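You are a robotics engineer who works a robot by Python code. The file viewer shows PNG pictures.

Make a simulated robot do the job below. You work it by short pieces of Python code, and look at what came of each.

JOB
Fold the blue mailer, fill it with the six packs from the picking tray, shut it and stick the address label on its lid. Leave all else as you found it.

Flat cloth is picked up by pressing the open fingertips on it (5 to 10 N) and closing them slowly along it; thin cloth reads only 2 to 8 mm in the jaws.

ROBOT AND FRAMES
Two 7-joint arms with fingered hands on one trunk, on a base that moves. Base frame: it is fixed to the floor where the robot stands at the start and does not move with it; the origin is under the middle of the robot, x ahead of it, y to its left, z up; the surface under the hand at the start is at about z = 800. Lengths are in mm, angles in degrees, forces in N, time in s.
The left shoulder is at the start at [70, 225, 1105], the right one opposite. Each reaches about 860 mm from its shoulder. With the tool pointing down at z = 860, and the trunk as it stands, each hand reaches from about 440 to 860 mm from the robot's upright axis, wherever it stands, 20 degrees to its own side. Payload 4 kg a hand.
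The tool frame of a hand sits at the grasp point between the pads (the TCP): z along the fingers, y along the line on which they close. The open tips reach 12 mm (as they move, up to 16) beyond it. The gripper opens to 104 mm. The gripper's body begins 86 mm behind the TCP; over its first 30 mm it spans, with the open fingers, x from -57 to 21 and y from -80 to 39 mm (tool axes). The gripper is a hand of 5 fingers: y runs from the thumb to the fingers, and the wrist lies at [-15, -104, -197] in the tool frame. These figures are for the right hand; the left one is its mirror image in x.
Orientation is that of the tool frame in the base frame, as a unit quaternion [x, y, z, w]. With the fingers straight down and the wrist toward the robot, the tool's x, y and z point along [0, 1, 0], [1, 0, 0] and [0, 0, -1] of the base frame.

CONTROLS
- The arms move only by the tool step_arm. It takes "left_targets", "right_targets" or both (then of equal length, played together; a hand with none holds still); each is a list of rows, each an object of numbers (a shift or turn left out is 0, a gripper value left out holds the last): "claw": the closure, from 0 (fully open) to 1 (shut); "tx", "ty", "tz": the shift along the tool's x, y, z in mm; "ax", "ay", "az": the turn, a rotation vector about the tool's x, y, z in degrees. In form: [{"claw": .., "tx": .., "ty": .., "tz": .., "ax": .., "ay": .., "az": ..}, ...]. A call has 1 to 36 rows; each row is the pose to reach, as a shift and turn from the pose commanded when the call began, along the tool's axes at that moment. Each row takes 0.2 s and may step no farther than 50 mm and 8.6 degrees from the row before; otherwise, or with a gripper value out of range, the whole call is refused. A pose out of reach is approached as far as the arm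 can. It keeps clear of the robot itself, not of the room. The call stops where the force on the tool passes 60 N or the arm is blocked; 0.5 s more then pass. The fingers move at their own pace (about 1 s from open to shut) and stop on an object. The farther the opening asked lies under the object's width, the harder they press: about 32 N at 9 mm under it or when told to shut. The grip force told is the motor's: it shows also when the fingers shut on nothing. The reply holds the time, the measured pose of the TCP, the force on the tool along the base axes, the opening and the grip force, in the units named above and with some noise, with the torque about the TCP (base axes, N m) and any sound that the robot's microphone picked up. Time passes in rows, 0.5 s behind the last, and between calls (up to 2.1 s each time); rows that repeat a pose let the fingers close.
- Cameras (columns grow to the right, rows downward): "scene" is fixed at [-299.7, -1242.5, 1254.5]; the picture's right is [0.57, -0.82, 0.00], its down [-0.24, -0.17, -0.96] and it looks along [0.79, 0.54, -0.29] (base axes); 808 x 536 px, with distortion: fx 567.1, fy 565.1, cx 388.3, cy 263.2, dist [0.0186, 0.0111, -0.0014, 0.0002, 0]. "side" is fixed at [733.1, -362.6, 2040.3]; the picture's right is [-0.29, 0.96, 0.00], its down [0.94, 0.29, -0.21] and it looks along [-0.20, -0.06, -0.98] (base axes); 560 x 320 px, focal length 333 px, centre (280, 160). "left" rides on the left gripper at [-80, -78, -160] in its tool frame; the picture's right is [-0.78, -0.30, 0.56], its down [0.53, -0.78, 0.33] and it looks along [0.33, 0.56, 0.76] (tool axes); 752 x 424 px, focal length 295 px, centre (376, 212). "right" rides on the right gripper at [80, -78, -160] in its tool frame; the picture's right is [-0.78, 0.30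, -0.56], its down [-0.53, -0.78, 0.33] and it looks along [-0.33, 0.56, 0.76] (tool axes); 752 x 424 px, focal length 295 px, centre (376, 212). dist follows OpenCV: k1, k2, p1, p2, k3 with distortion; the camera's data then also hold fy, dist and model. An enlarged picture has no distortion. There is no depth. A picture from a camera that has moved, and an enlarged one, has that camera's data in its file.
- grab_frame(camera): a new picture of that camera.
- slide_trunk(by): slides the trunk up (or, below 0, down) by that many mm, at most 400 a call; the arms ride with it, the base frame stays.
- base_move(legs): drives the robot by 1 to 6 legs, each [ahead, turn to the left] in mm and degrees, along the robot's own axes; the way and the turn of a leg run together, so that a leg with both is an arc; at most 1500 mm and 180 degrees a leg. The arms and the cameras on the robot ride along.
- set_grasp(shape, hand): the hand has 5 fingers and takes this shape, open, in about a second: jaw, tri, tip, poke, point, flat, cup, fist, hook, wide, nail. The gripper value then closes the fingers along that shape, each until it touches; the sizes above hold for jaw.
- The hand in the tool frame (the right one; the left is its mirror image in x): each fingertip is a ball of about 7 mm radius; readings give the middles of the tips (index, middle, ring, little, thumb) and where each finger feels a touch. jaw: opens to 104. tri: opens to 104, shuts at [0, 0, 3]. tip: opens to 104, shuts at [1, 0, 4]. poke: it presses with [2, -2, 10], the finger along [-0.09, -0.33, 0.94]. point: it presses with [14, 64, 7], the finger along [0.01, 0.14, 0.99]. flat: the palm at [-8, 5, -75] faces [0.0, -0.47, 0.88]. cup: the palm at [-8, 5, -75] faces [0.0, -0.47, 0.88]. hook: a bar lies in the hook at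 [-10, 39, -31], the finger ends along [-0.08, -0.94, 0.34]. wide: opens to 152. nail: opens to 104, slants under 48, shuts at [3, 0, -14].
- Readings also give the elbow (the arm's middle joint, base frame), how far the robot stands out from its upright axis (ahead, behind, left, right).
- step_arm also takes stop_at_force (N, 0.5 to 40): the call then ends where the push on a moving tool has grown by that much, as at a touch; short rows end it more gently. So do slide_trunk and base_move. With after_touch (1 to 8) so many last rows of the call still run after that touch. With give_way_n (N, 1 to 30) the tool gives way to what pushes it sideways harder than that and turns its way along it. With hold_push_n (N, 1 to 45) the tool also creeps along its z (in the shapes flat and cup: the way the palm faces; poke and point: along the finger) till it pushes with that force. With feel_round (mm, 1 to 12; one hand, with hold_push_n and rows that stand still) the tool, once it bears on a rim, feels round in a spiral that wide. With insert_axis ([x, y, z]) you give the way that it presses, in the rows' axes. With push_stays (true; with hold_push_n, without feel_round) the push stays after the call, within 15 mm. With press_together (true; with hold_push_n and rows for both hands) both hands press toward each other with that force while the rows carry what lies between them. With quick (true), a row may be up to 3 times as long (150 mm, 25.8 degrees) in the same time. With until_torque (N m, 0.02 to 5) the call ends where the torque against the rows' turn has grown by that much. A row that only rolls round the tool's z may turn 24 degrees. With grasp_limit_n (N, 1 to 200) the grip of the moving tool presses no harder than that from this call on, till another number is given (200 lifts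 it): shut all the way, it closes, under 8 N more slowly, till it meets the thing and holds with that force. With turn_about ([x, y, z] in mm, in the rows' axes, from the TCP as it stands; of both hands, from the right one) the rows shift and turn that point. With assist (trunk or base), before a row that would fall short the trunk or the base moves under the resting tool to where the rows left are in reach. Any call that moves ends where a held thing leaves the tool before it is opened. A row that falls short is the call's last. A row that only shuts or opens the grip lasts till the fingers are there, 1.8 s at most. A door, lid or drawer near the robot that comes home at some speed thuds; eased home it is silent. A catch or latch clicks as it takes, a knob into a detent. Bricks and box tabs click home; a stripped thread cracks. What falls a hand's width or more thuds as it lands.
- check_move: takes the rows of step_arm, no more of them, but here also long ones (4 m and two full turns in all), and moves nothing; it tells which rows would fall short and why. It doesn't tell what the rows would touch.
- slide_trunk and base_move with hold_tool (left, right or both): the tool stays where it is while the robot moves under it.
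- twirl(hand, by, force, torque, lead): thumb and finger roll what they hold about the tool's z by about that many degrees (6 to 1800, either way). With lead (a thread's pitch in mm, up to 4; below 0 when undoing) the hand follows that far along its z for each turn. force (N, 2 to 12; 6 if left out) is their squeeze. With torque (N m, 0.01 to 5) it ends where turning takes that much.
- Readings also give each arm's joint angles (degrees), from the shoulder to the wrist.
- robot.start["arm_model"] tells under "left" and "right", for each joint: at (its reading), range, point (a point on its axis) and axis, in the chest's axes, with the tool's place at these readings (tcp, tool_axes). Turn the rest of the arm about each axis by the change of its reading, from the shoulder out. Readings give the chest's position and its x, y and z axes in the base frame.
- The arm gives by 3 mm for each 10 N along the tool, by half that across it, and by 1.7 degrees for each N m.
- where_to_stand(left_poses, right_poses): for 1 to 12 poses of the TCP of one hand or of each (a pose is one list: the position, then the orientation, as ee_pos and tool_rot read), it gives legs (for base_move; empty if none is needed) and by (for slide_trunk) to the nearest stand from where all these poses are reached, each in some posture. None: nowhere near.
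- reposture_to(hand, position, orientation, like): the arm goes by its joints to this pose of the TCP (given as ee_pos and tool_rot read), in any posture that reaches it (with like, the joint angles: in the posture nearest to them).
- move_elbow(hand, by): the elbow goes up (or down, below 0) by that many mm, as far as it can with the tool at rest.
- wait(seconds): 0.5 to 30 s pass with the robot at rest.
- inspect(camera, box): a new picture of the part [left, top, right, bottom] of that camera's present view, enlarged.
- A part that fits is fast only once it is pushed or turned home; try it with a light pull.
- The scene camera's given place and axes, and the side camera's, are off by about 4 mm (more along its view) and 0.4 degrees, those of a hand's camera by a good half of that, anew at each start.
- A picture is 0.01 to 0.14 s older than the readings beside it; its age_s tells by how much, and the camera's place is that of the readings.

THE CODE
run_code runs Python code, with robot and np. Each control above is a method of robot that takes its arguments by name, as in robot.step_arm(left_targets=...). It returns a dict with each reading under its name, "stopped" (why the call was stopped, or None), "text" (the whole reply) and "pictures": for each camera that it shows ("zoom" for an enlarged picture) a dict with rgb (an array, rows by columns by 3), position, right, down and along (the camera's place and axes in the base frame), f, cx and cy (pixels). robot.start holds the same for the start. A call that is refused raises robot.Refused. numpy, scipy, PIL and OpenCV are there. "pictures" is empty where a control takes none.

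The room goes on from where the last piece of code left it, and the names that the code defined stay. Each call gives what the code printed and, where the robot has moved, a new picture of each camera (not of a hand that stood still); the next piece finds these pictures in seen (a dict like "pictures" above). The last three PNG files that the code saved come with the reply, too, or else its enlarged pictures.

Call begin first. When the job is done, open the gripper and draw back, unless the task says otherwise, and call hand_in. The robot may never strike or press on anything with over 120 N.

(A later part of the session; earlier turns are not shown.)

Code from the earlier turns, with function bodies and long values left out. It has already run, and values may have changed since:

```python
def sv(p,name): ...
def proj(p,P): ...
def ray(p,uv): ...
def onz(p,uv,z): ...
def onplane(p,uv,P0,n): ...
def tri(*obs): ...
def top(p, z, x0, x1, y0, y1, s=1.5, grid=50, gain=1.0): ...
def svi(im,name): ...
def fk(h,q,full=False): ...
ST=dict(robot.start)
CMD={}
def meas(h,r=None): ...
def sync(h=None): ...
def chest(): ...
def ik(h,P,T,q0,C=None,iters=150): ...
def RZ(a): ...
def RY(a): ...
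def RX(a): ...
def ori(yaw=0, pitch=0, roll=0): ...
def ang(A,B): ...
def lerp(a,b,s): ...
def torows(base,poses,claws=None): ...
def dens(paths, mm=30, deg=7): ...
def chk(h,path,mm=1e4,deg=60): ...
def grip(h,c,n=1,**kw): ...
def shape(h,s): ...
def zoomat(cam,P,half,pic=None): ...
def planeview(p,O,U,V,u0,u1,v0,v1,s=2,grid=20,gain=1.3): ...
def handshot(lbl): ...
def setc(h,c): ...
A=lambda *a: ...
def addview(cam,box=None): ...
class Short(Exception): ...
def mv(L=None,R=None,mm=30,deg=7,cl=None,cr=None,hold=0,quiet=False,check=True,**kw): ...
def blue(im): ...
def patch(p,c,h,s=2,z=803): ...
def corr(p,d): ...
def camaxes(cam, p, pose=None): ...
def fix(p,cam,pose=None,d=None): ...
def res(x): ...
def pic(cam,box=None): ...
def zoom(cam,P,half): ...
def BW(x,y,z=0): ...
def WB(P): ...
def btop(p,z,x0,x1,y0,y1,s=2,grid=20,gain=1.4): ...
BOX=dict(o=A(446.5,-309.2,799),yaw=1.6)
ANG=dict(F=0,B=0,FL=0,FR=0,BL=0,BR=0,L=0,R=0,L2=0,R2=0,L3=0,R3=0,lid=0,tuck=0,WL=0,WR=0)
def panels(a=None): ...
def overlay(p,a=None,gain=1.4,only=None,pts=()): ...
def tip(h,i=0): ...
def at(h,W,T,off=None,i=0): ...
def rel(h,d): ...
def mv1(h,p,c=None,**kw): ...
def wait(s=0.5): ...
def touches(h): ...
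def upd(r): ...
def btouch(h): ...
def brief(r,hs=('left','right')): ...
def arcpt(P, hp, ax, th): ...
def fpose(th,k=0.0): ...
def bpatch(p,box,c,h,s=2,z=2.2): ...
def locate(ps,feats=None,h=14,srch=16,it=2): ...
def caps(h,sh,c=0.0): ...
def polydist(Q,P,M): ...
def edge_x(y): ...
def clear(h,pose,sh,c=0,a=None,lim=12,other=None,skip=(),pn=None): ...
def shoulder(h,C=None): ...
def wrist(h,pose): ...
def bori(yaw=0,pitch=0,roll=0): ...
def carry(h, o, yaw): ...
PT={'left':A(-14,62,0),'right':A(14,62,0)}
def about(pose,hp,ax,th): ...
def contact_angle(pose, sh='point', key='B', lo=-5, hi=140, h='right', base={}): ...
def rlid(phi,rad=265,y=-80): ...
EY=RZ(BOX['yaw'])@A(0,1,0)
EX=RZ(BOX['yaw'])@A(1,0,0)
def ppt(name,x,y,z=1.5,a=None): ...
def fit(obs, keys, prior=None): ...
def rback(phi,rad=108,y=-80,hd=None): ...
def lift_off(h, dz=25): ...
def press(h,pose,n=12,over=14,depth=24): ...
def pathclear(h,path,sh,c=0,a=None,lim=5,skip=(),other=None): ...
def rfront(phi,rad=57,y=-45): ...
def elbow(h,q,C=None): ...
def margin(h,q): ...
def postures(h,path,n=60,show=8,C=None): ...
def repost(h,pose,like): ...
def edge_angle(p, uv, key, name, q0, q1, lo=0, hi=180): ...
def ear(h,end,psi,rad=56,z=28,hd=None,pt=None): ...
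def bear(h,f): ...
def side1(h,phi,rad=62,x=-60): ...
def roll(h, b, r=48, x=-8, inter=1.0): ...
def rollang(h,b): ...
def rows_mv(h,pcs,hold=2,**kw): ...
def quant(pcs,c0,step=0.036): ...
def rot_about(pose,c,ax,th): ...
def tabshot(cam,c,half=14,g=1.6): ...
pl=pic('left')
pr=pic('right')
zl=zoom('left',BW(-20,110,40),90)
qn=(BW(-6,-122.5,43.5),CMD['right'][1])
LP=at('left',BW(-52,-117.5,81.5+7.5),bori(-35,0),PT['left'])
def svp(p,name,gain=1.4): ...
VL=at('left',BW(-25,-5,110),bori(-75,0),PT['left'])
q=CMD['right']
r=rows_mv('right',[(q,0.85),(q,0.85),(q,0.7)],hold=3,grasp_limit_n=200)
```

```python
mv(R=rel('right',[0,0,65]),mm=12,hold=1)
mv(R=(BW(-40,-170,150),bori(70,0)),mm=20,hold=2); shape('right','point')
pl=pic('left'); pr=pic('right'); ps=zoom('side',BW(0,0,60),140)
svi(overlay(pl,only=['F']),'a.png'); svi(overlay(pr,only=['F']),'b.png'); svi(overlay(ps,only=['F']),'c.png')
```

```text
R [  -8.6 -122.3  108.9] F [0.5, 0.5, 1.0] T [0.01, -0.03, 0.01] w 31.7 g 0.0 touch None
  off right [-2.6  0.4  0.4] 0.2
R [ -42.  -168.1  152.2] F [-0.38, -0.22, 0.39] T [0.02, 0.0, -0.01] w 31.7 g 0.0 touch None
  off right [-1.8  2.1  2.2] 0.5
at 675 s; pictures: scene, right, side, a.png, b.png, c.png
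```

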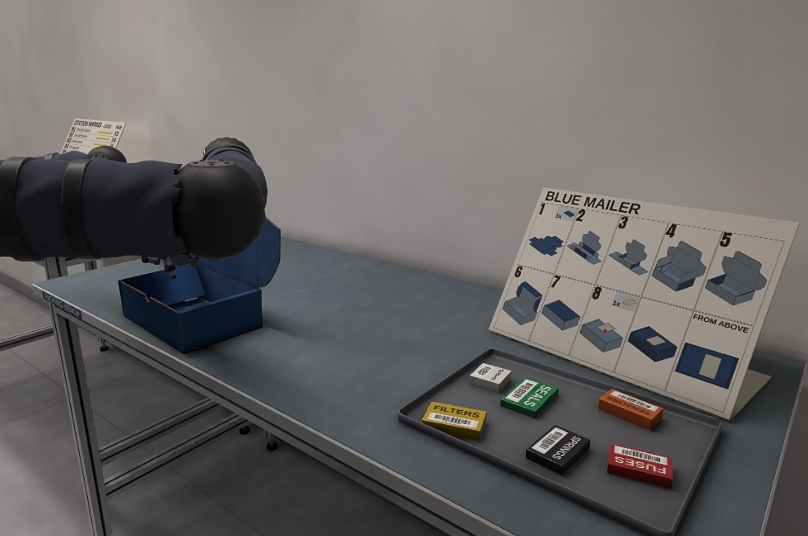

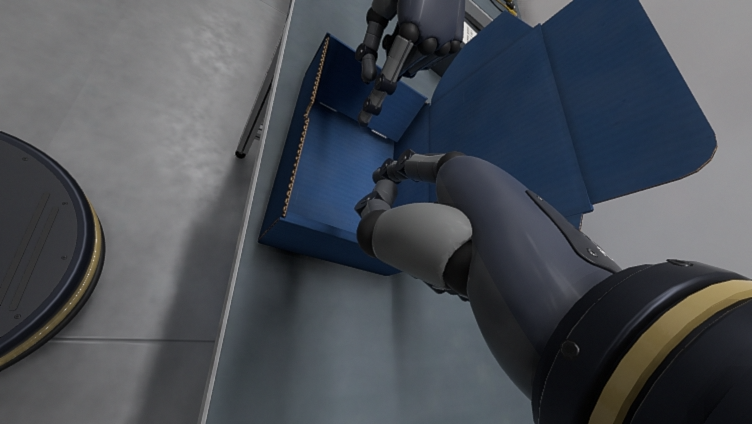

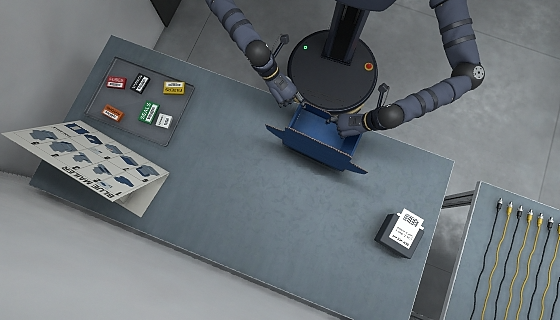

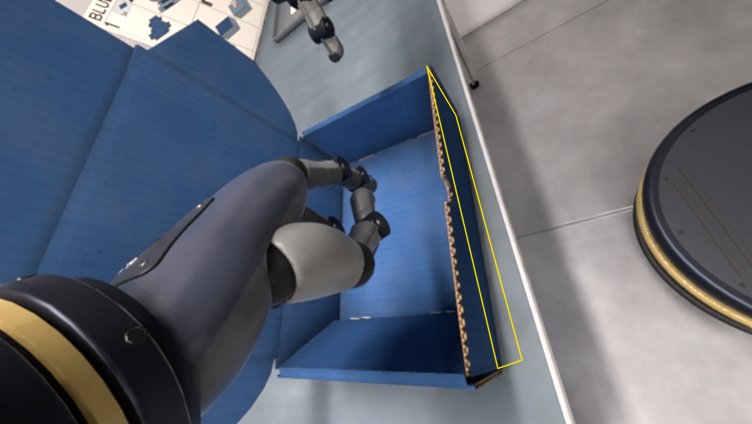

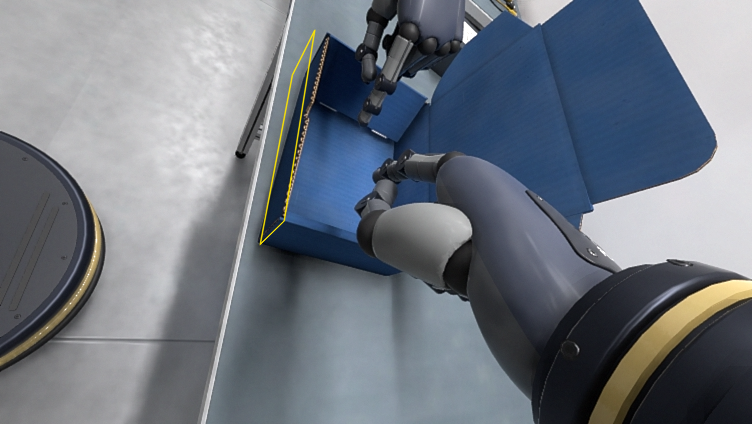

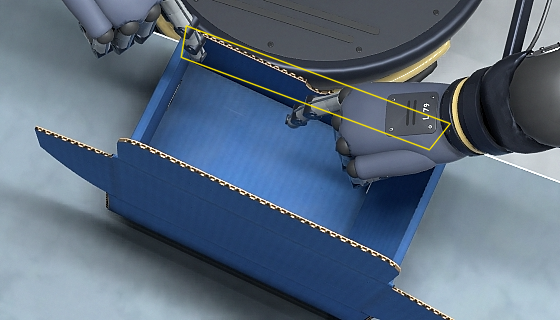

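```python
fit([(pl,'F',(-159,-123,1.5),(430,70)),(pl,'F',(-159,123,1.5),(467,376)),(pr,'F',(-159,-123,1.5),(284,217)),(pr,'F',(-159,123,1.5),(327,38)),(pr,'base',(-83,-127,0),(258,241)),(pl,'base',(-83,127,0),(501,371)),(ps,'WR',(288,-182.5,1.5),(36,128)),(ps,'base',(83,-127,0),(107,206))],['x','y','yaw','F','B'])
svi(overlay(pl),'a.png')
mv(L=(BW(-20,110,150),bori(-90,0)),mm=20,hold=1); shape('left','jaw'); setc('left',0.35)
G=(BW(-8,103,46),bori(-90,0))
print(clear('left',G,'jaw',0.35,lim=15), np.linalg.norm(wrist('left',G)-shoulder('left')))
mv(L=(G[0]+A(0,0,55),G[1]),mm=20,hold=2)
svi(overlay(pic('left')),'b.png'); svi(overlay(pic('right')),'c.png')
```

```text
{'x': 354.1, 'y': -310.7, 'yaw': -8.9, 'F': 90.2, 'B': 85.4} res mm [2.5 0.6 1.3 3.1 2.6 1.4 1.4 3.2]
L [-20.2 108.4 150.6] F [-0.2, 0.5, 0.6] T [-0.05, -0.01, 0.0] w 0.1 g 0.2 touch None
{'thumb/FL': 12, 'thumb/L': 8, 'thumb/L2': 8, 'thumb/L3': 14} 567.5630996830464
L [ -7.6 101.2 100.3] F [0.46, -0.24, -0.7] T [-0.02, 0.03, 0.01] w 67.3 g 0.0 touch None
at 679 s; pictures: scene, left, side, a.png, b.png, c.png
```

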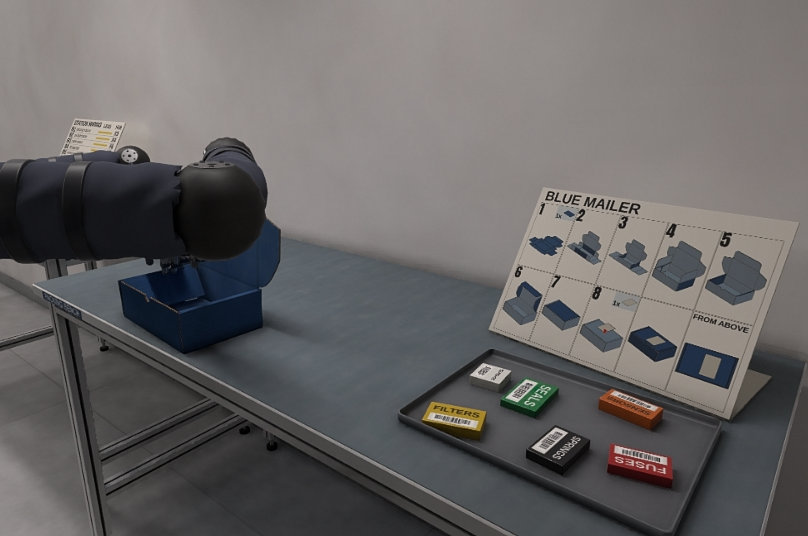

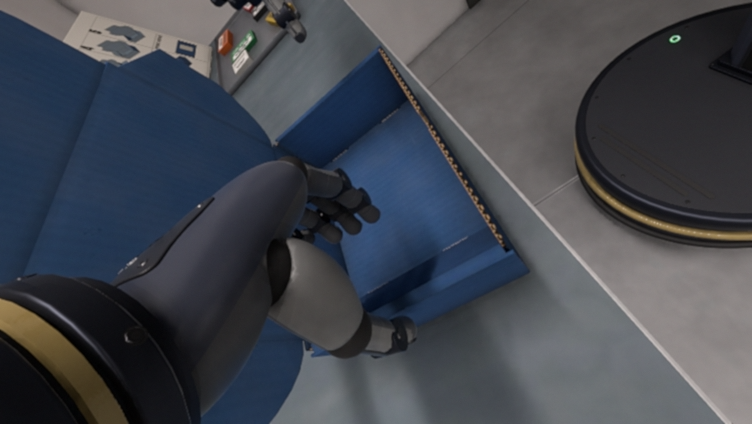

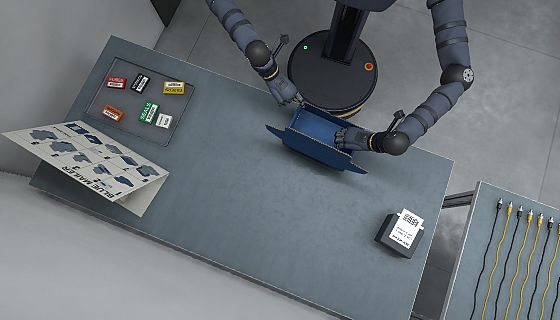

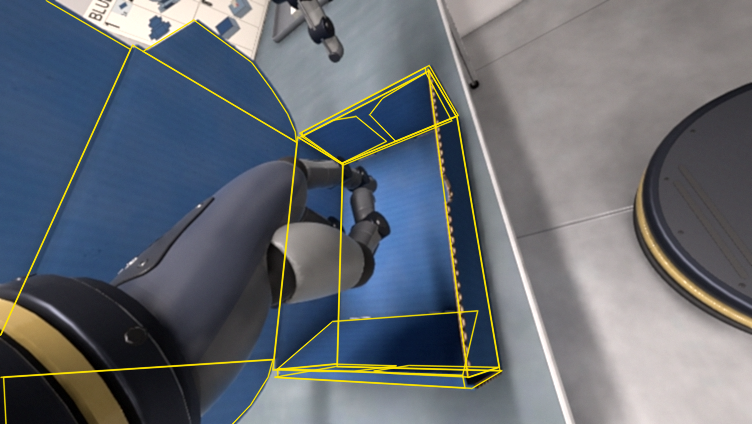

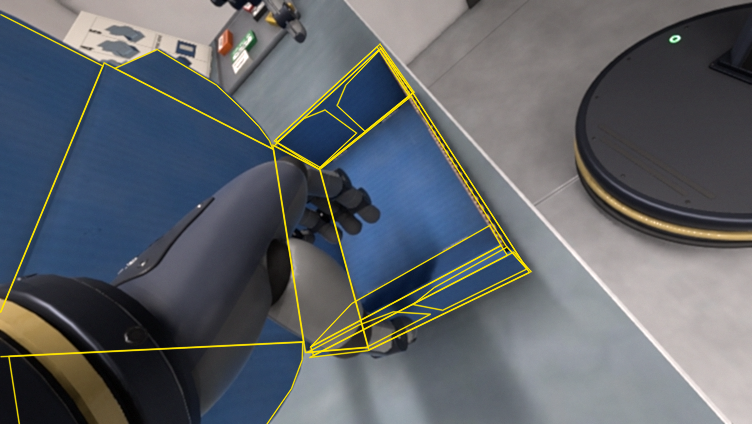

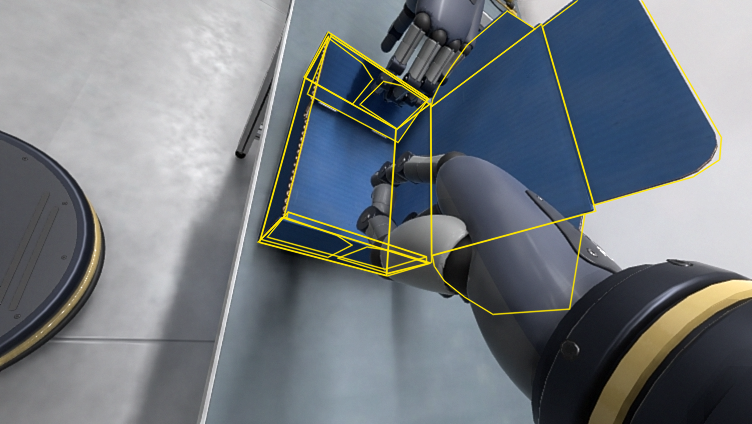

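```python
r=mv(L=(BW(-8,102,45),G[1]),mm=8,hold=1,stop_at_force=4)
pcs=[]
for c in (0.35,0.42,0.49,0.56,0.63,0.70,0.76,0.82):
    D=104*(1-c)+13.3; pcs+= [((BW(-8,136-D/2,45),G[1]),c)]
rows_mv('left',pcs[:1],hold=1); rows_mv('left',pcs[1:],hold=3)
svp(zoom('right',BW(0,112,15),70),'a.png',1.6)
qn=(BW(-8,122,45),G[1])
rows_mv('left',[(qn,0.9),(qn,1.0),(qn,1.0)],hold=3)
svp(zoom('right',BW(0,112,15),70),'b.png',1.6)
```

```text
L [ -8.7 100.3  45.1] F [-1.0, -0.3, 1.0] T [0.0, 0.0, 0.03] w 67.3 g 0.0 touch None
L [-7.5 95.1 44.2] F [-0.8, -1.0, -0.6] T [0.0, 0.01, -0.01] w 67.3 g 0.0 touch None
   off [ 0.4 -0.5 -0.8] 0.5
L [ -8.7 120.7  44.2] F [0.26, -0.05, 0.2] T [0.0, -0.03, -0.1] w 19.3 g 10.1 touch [[-13.8, 117.7, 40.1], [2.6, 117.5, 39.8], [19.7, 117.4, 41.9], None, [-9.5, 133.3, 42.7]]
   off [-0.6  0.8 -0.8] 0.5
L [ -7.5 121.4  45.6] F [-0.25, 0.02, 0.18] T [-0.02, -0.01, 0.0] w 1.4 g 24.0 touch [[-13.2, 121.9, 42.8], [1.5, 122.5, 41.3], None, [34.6, 123.3, 57.8], [-9.2, 132.0, 44.0]]
   off [ 0.4 -0.7  0.6] 0.5
at 687 s; pictures: scene, left, side, a.png, b.png
```

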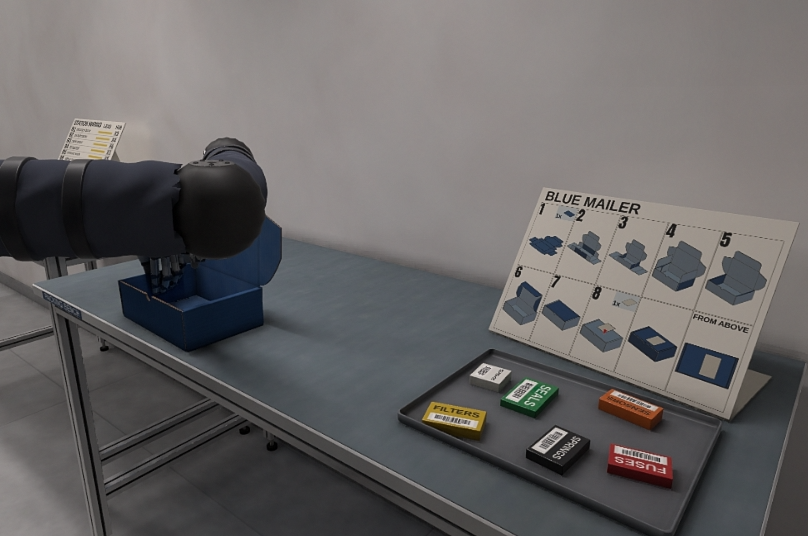

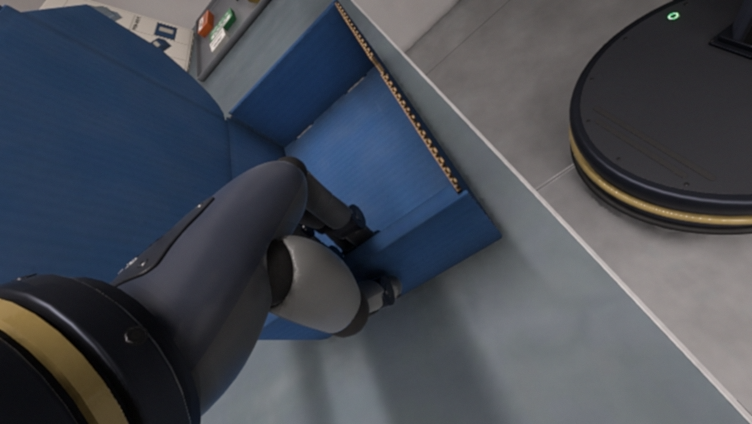

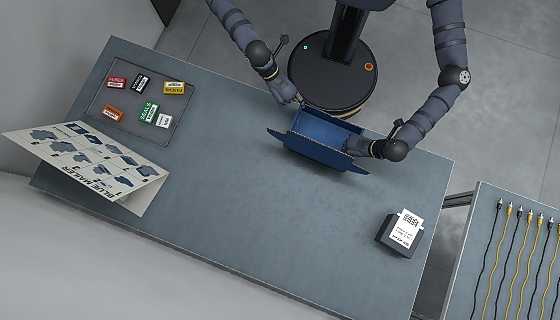

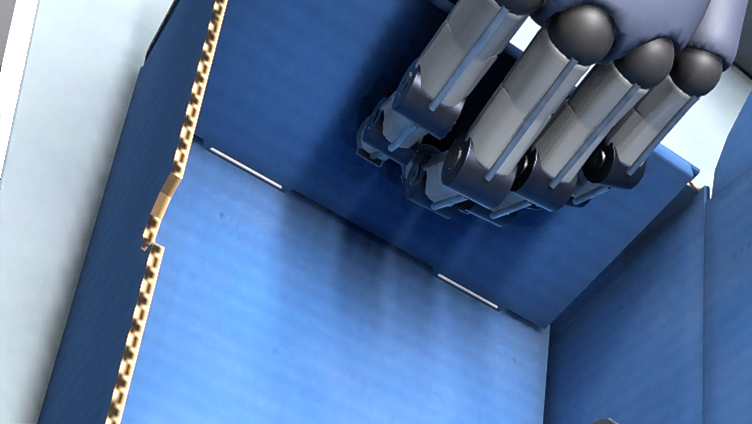

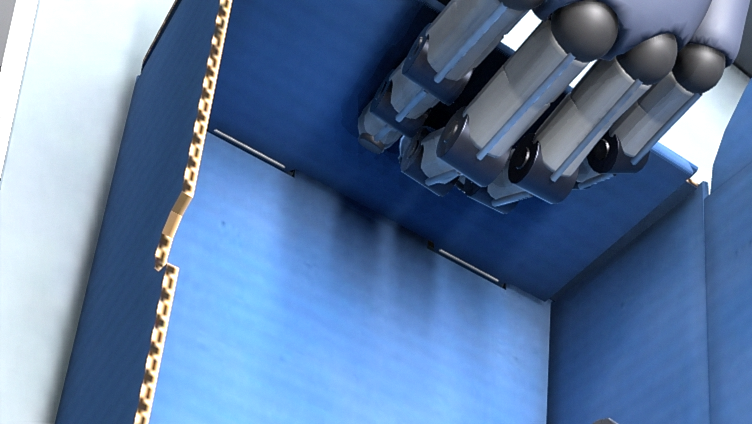

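```python
r=rows_mv('left',[(qn,1.0)]*3,hold=2,grasp_limit_n=12)
r=rows_mv('left',[(qn,1.0)]*3,hold=2,grasp_limit_n=5)
svp(zoom('right',BW(0,112,15),70),'a.png',1.6)
b=btouch('left'); yw=(np.mean([t[1] for t in b[:4] if t])+b[4][1])/2; print(yw)
BOX['o']=BW(0,yw-122.25,0); ANG.update(L=90,L2=90,L3=90)
RP=at('right',BW(-52,117.5,81.5+7.5),bori(38,0),PT['right'])
W=[(RP[0]+A(-40,-110,60),RP[1]),(RP[0]+A(-5,-25,40),RP[1]),(RP[0]+A(0,0,14),RP[1])]
print(pathclear('right',W,'point',lim=15,other=(meas('left'),'jaw',0.9)),ST['right_joint angles'])
chk('right',W+[RP],mm=30,deg=8)
```

```text
L [ -8.  121.8  45.5] F [-0.16, -0.24, 0.04] T [0.03, 0.04, -0.04] w 1.7 g 12.5 touch [[-12.3, 122.2, 41.5], [2.5, 123.4, 41.7], None, [35.0, 124.1, 56.5], [-8.0, 133.8, 43.3]]
   off [-0.  -0.2  0.5] 0.7
L [ -7.7 121.2  45.9] F [-0.12, -0.13, 0.27] T [0.0, -0.01, 0.0] w 1.3 g 5.5 touch [[-14.9, 123.0, 41.1], [3.0, 124.0, 42.1], None, None, [-8.0, 132.4, 42.3]]
   off [ 0.2 -0.8  0.9] 0.5
127.95
{'index/other palm': 18, 'index/L2': 14, 'index/L3': 14} [86.8, 48.6, -86.9, 101.3, -81.2, 55.3, 162.2]
right hand would fall short: row 5, 6, 7, 8, 9, 10, 11, 12, 13 (row 5: joint 5, 6, 7 at its end (1 is at the shoulder); short by 12.0 mm and 3.0 degrees; another posture of the arm reaches the last pose; with assist the robot looks for a place from which the rows are in reach)
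right fingertips at the last pose, as now bent (base frame): [[320.0, -180.0, 891.0], [270.0, -235.0, 949.0], [276.0, -249.0, 954.0], [281.0, -260.0, 958.0], [290.0, -192.0, 918.0]]
at 689 s; pictures: scene, side, a.png
```

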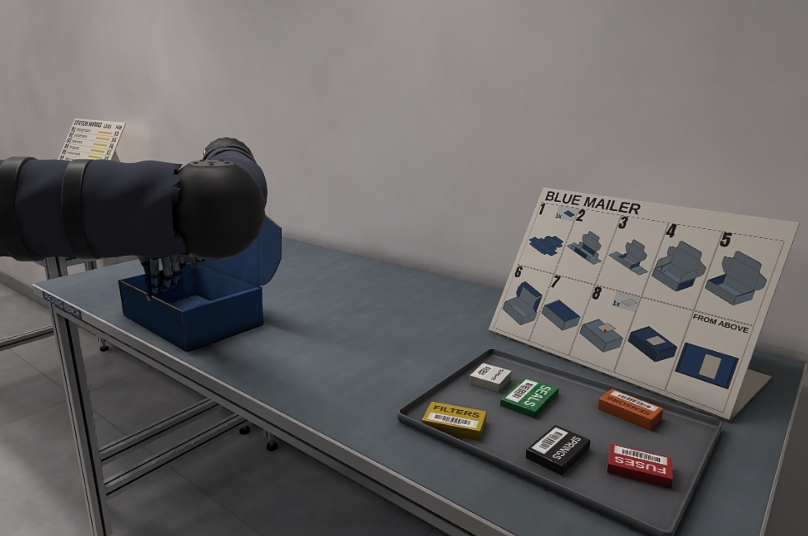

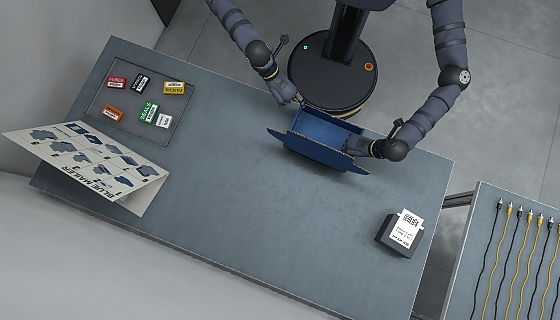

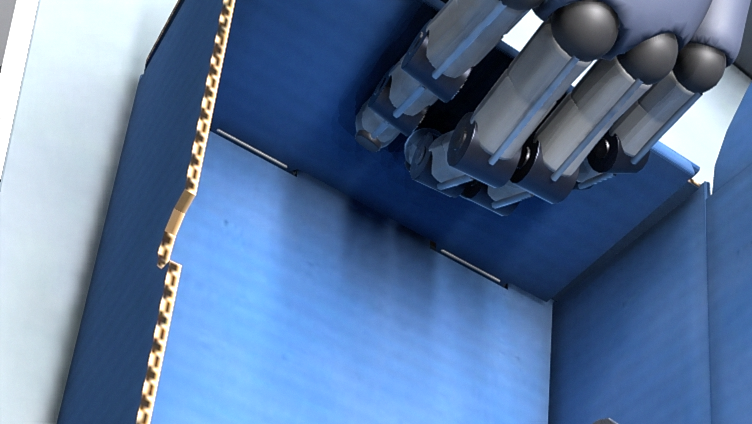

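```python
FR_=(A(200,-720,1000),ori(45,3))
mv(R=FR_,mm=20,hold=1)
repost('right',FR_,[66,106,-65,118,117,-51,-33])
W0=(A(230,-520,990),bori(42,0))
chk('right',[W0]+W+[RP],mm=30,deg=8)
mv(R=W0,mm=20,hold=1); mv(R=W[0],mm=20,hold=1); mv(R=W[1],mm=20,hold=1); mv(R=W[2],mm=10,hold=2); print(ST['right_joint angles'])
svi(overlay(zoom('right',BW(-50,121,80),50),pts=[BW(-52,119,81.5)],only=['L2','L','F']),'b.png'); svi(overlay(zoom('left',BW(-50,121,80),50),pts=[BW(-52,119,81.5)],only=['L2','L','F']),'c.png')
```

```text
R [ -89.7 -435.3  202.3] F [-0.3, 0.0, -0.1] T [0.03, 0.02, -0.01] w 0.0 g 0.0 touch None
  off right [-1.2 -1.1  2.9] 0.1
R [ -88.6 -434.7  199.3] F [-0.3, -0.3, 0.6] T [0.01, -0.01, 0.01] w 0.0 g 0.0 touch None
[91.2, 90.6, -84.5, 111.1, 111.0, -60.4, -29.9] [-170.3, -890.6, 1160.8]
every row is in reach
right fingertips at the last pose, as now bent (base frame): [[319.0, -179.0, 890.0], [270.0, -234.0, 948.0], [276.0, -248.0, 953.0], [281.0, -259.0, 957.0], [290.0, -191.0, 917.0]]
R [ -91.3 -230.5  189.9] F [-0.1, 0.2, -0.2] T [-0.02, 0.01, 0.01] w 0.0 g 0.1 touch None
R [-116.3  -46.9  149.4] F [-0.3, 0.0, 0.2] T [-0.04, 0.0, 0.01] w 0.0 g 0.0 touch None
R [-99.1  43.9 128.4] F [0.0, 0.0, 0.3] T [0.04, -0.02, -0.01] w 0.0 g 0.1 touch None
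  off right [-5.5  1.9 -0.6] 0.6
  resync right [-5.5  1.9 -0.6]
R [-90.3  68.2 104.4] F [0.19, -0.01, -0.2] T [-0.02, -0.03, 0.0] w 0.0 g 0.1 touch None
[83.5, 7.7, -92.9, 94.9, 50.4, -67.7, 64.2]
at 705 s; pictures: scene, right, side, b.png, c.png
```

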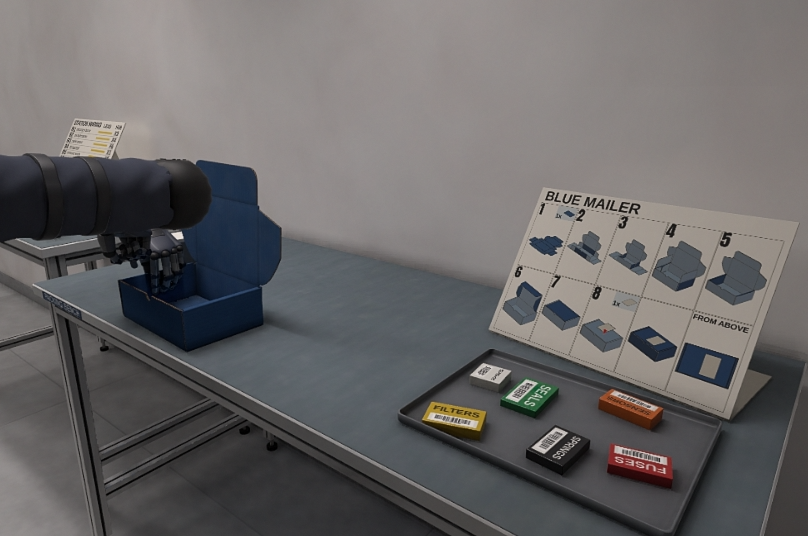

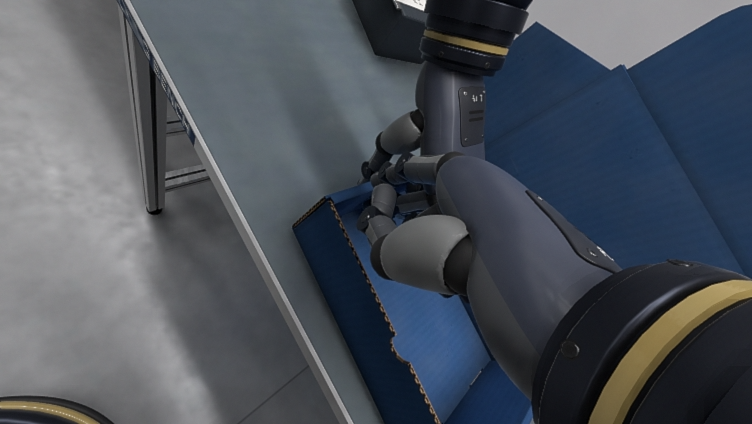

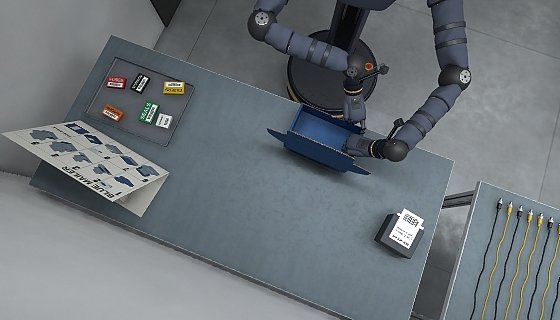

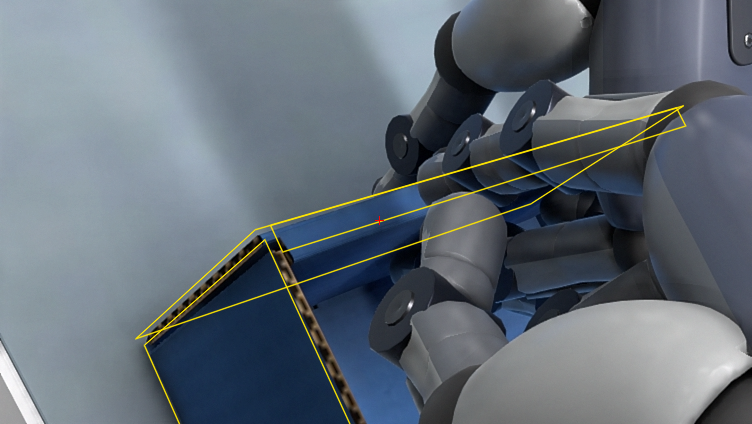

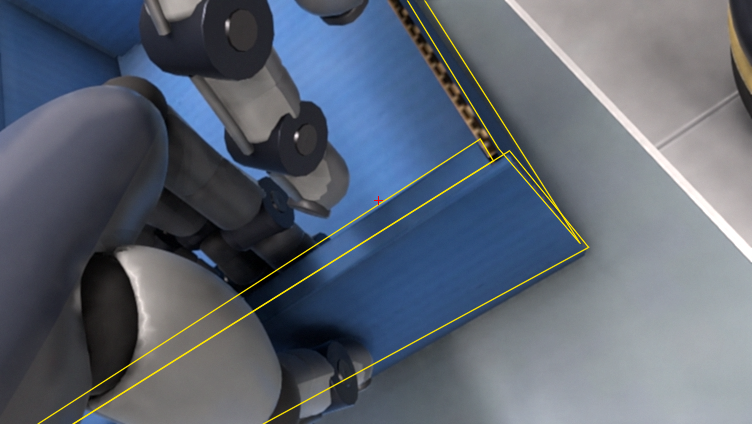

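```python
t=WB(tip('right')); print(t)
mv(R=rel('right',EX*(-52-t[0])+EY*(116.5-t[1])+A(0,0,-5)),mm=5,hold=2,quiet=True); print(WB(tip('right')))
r=mv(R=rel('right',[0,0,-14]),mm=1.2,stop_at_force=3)
clicked=False
for k in range(7):
    r=mv(R=rel('right',A(0,0,-4.2)-EY*0.3),mm=1.5,hold=2); print(WB(tip('right')).round(1))
    clicked|='click' in r['text']
    if r['right_mean force'][2]>21 or not btouch('right'): break
brief(r,['left'])
```

```text
[-49.78571893 118.40879403 105.34607173]
[-52.01981925 114.86832288 100.76936109]
R [-91.2  66.1  85.1] F [0.9, 0.4, 0.7] T [0.05, -0.04, 0.03] w 0.0 g 0.1 touch [[-50.5, 119.0, 80.9], None, None, None, None]
  off right [ 3.  -0.7  1.1] 0.4
R [-91.7  67.3  83.1] F [-1.5, -1.28, 4.46] T [0.24, -0.22, -0.03] w 96.0 g 0.1 touch [[-46.6, 119.2, 79.7], None, None, None, None]
  off right [2.8 0.9 3.3] 0.9
[-51.1 117.4  84.8]
R [-91.9  67.1  83. ] F [-3.21, -2.26, 10.37] T [0.47, -0.54, 0.07] w 0.0 g 0.0 touch [[-46.9, 119.8, 80.8], None, None, None, None]
  t 711.1 stopped:  | heard: click, click
  off right [2.6 1.  7.4] 1.7
[-51.2 117.1  85.6]
R [-92.   66.6  81.3] F [-3.64, -2.27, 13.22] T [0.6, -0.72, 0.02] w 96.0 g 0.0 touch [[-44.5, 119.9, 80.1], None, None, None, None]
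  off right [2.4 0.9 9.9] 2.3
[-49.7 118.2  84.5]
R [-92.4  67.9  80.9] F [-5.23, -3.11, 18.44] T [0.84, -0.98, 0.05] w 0.0 g 0.0 touch [[-45.7, 122.1, 80.3], None, None, None, None]
  off right [ 2.2  2.5 13.7] 3.2
[-50.1 118.2  84.7]
  resync right [ 2.2  2.5 13.7]
R [-94.   68.8  78. ] F [-6.02, -2.28, 38.92] T [1.99, -2.11, 0.07] w 0.0 g 0.1 touch [[-48.1, 127.3, 79.5], None, None, None, None]
  off right [ 0.9  3.9 15. ] 3.7
[-51.4 120.6  84.7]
L [-11.4 116.1  46. ] F [4.48, 4.02, -2.88] T [-0.03, 0.0, -0.05] w 2.0 g 5.2 touch [[-17.8, 120.2, 41.7], [0.3, 120.5, 43.0], None, None, [-11.1, 130.2, 43.6]]
at 717 s; pictures: scene, right, side
```

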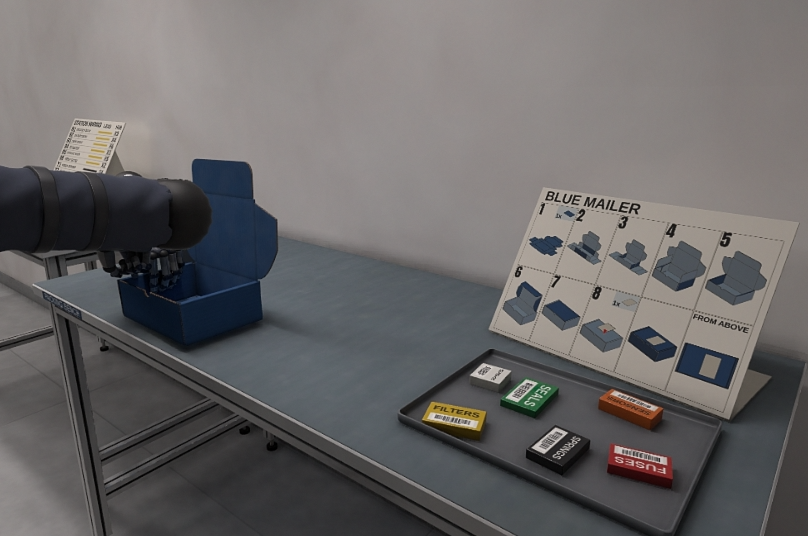

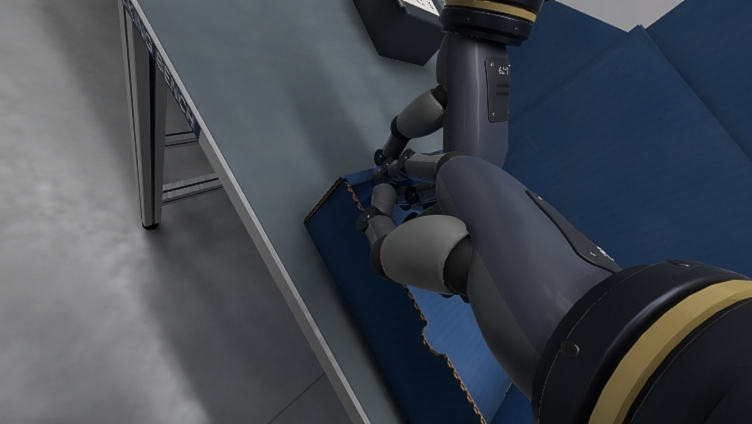

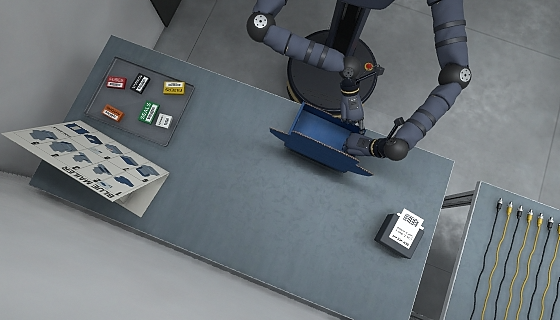

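```python
import inspect as _insp
print(CMD['right'][0], meas('right')[0])
print(CMD['left'][0], meas('left')[0])
print([k for k in ST.keys()])
```

```text
[ 272.03721523 -226.43433499  863.6       ] [ 272.9 -222.5  878.6]
[ 365.20627291 -188.89795828  845.6       ] [ 361.8 -188.6  846.6]
['stopped', 'text', 'clock', 'left_ee_pos', 'left_tool_rot', 'left_wrist_force', 'left_ft_torque', 'left_gripper_width', 'left_gripper_force', 'left_shape', 'left_fingertips', 'left_joint angles', 'left_elbow', 'right_ee_pos', 'right_tool_rot', 'right_wrist_force', 'right_ft_torque', 'right_gripper_width', 'right_gripper_force', 'right_shape', 'right_fingertips', 'right_joint angles', 'right_elbow', 'trunk travel left (down, up)', 'robot x, y, heading', 'stands out', 'chest position', 'chest axes', 'pictures', 'arm_model', "right joints allow a turn about the tool's z of", "left joints allow a turn about the tool's z of", 'right hand out of reach, approached as far as the arm can', 'left hand out of reach, approached as far as the arm can', 'stopped in row 16 (right hand)', 'stopped in row 11 (left hand)', 'left_still pressing with', 'stopped in row 10 (right hand)', 'stopped in row 17 (right hand)', 'stopped in row 8 (right hand)', 'stopped in row 7 (left hand)', 'stopped in row 9 (right hand)', 'stopped in row 10 (left hand)', 'stopped in row 14 (left hand)', 'stopped in row 16 (left hand)', 'stopped in row 13 (right hand)', 'right_still pressing with', 'heard', 'stopped in row 12 (left hand)', 'left_mean force', 'left_touch', 'right_mean force', 'right_touch']
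at 717 s; pictures: none, as the robot has not moved
```

```python
P0,T0=CMD['right']
rows=[((P0+A(0,0,1.2*(i+1)),T0),None) for i in range(18)]
r=rows_mv('right',rows,hold=2)
brief(r,['left','right'])
mv(R=rel('right',[0,0,40]),mm=5)
```

```text
R [-90.1  67.5  85.3] F [5.19, 3.69, 17.8] T [0.83, -0.9, -0.03] w 96.1 g 0.1 touch [[-50.1, 120.9, 79.6], None, None, None, None]
   off [4.5 2.1 0.7] 0.6
L [-11.  114.7  46.6] F [-2.02, 0.09, 0.61] T [-0.02, 0.05, -0.03] w 3.2 g 4.8 touch [[-16.9, 116.5, 42.7], [0.3, 117.3, 42.3], None, None, [-12.5, 126.9, 43.7]]
R [-90.1  67.5  85.3] F [5.19, 3.69, 17.8] T [0.83, -0.9, -0.03] w 96.1 g 0.1 touch [[-50.1, 120.9, 79.6], None, None, None, None]
R [-91.9  64.3 112.6] F [-0.1, -0.7, -0.9] T [0.0, -0.01, -0.02] w 0.0 g 0.2 touch None
  off right [  2.2  -0.8 -12. ] 3.3
at 723 s; pictures: scene, right, side
```

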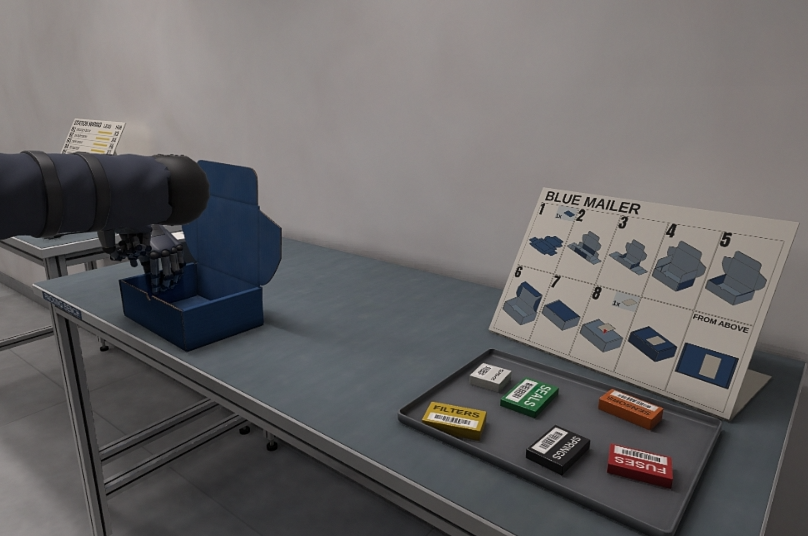

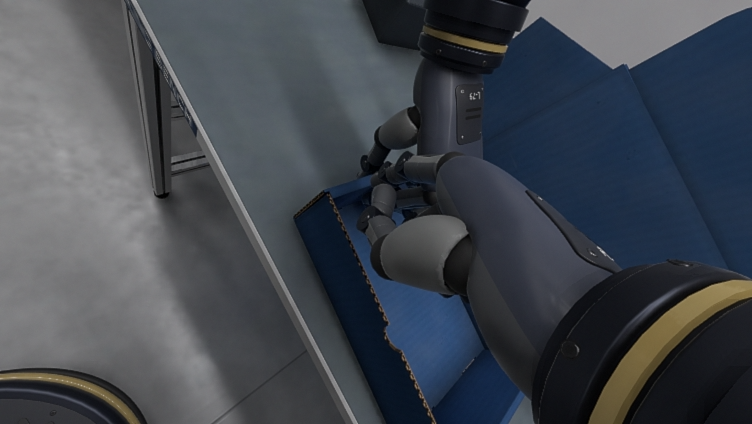

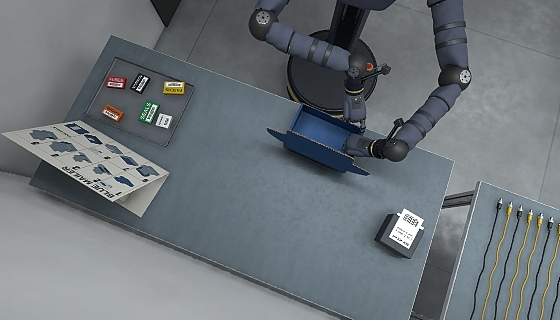

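```python
print(ST['right_joint angles'], ST['left_joint angles'])
P,T=meas('right'); sync('right')
mv(R=[(P+A(0,0,40),T),(P+A(-60,-140,70),T)],mm=15)
```

```text
[84.4, 7.0, -91.3, 93.4, 54.6, -70.8, 61.6] [67.0, 31.5, -66.6, 61.4, 103.1, -79.0, -74.7]
R [-130.9  -84.3  182.6] F [-0.8, 0.1, -0.3] T [0.02, -0.01, -0.03] w 0.0 g 0.0 touch None
at 726 s; pictures: scene, right, side
```

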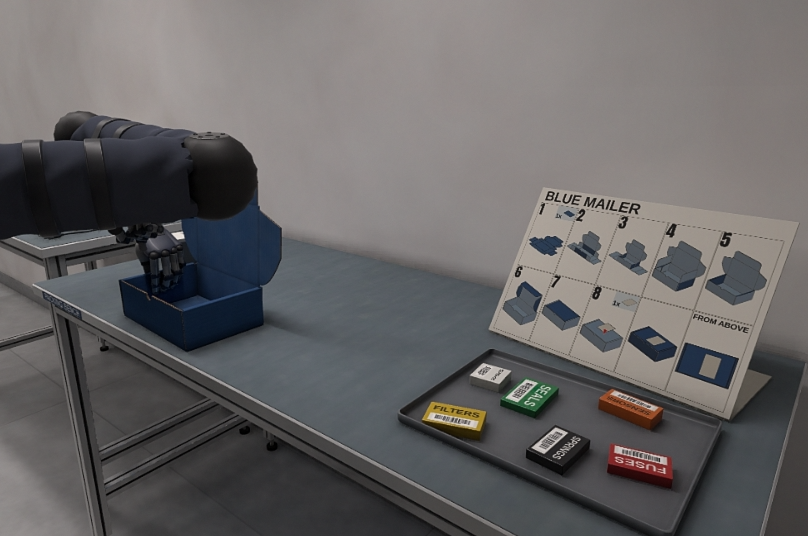

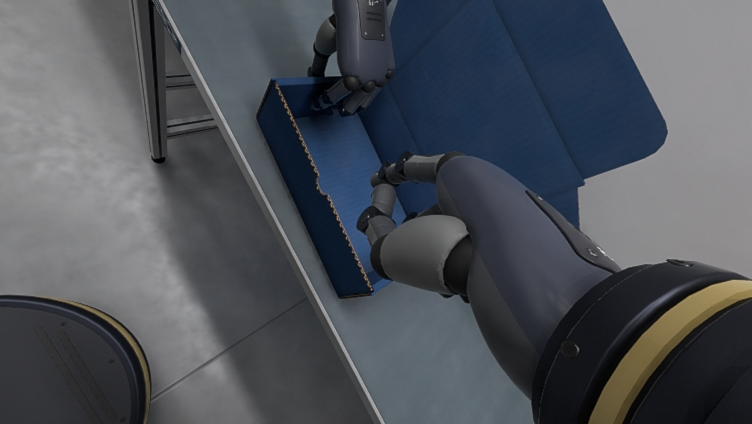

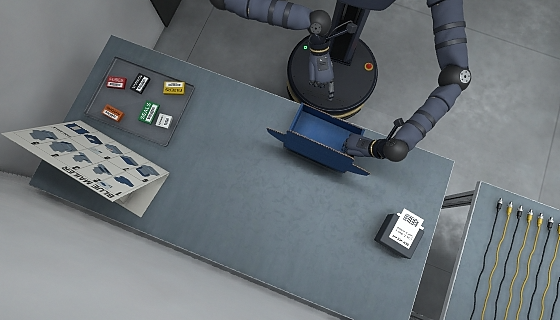

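```python
print(ST['right_fingertips'])
sync('left'); P,T=CMD['left']
r=rows_mv('left',[((P,T),c) for c in (0.9,0.86,0.82,0.78,0.74,0.7,0.66,0.62,0.6)],hold=3,grasp_limit_n=200)
z=zoom('right',BW(0,117,35),120); svp(z,'a.png',1.8)
```

```text
[[14.0, 63.0, 0.0], [-10.0, -6.8, -58.0], [-24.3, -8.3, -62.9], [-36.7, -10.2, -66.5], [17.9, 30.9, -26.6]]
L [ -8.1 115.1  45.3] F [0.11, 0.02, 0.19] T [-0.05, 0.01, 0.01] w 41.7 g 0.2 touch None
   off [-0.1 -0.9 -0.3] 0.2
at 731 s; pictures: scene, left, side, a.png
```

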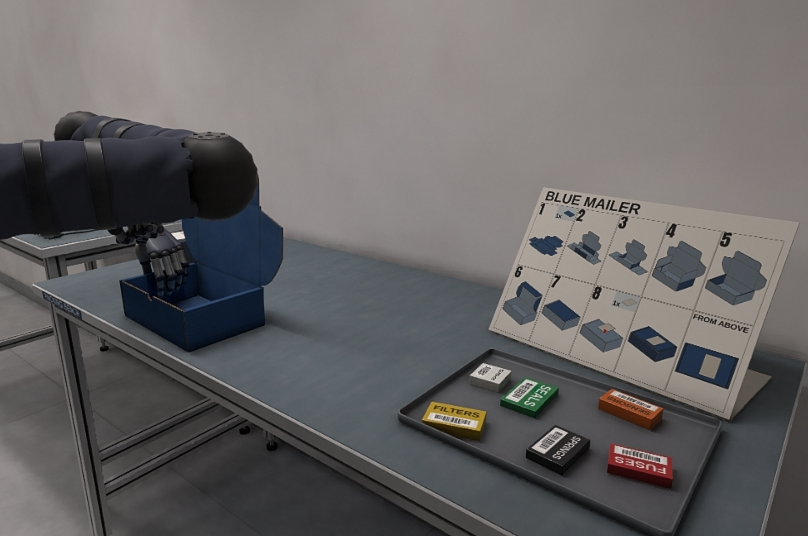

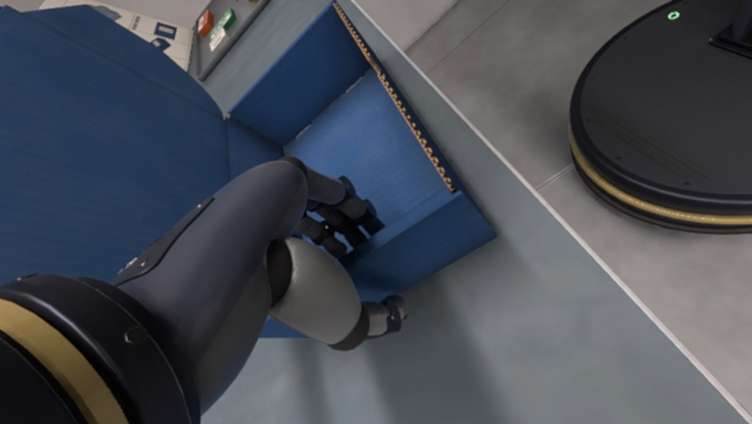

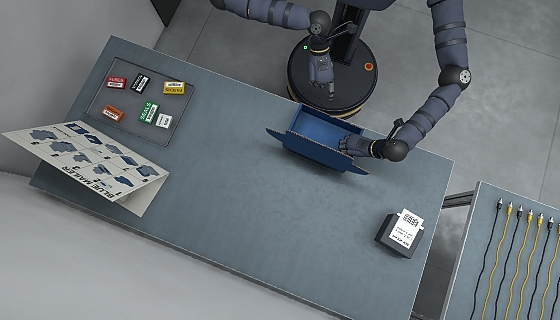

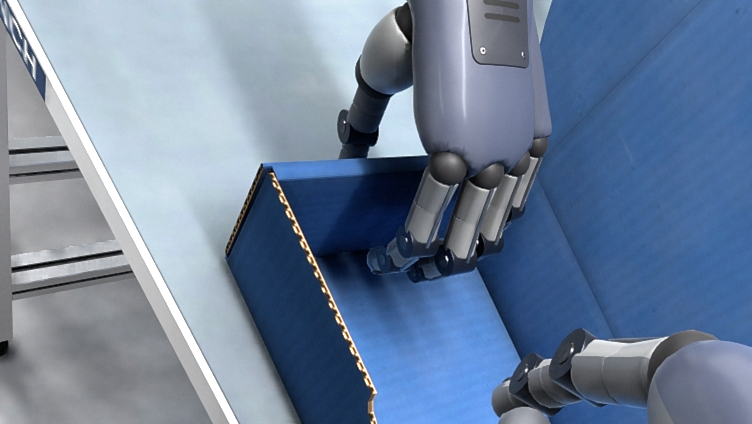

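```python
P,T=CMD['left']
mv(L=[(P+A(-4,0,70),T)],mm=8,hold=1,stop_at_force=4)
mv(L=[(P+A(-50,20,110),T),(P+A(-120,80,150),T)],mm=20)
z=zoom('right',BW(0,117,35),110); svp(z,'a.png',1.8)
z=zoom('left',BW(0,-117,35),110); svp(z,'b.png',1.8)
```

```text
L [-11.8 115.2 114.6] F [1.4, 0.6, -0.1] T [0.02, -0.01, 0.02] w 41.7 g 0.0 touch None
L [-138.6  175.2  194.9] F [-0.5, -0.1, -0.3] T [0.01, 0.02, -0.03] w 41.7 g 0.1 touch None
at 737 s; pictures: scene, left, side, a.png, b.png
```

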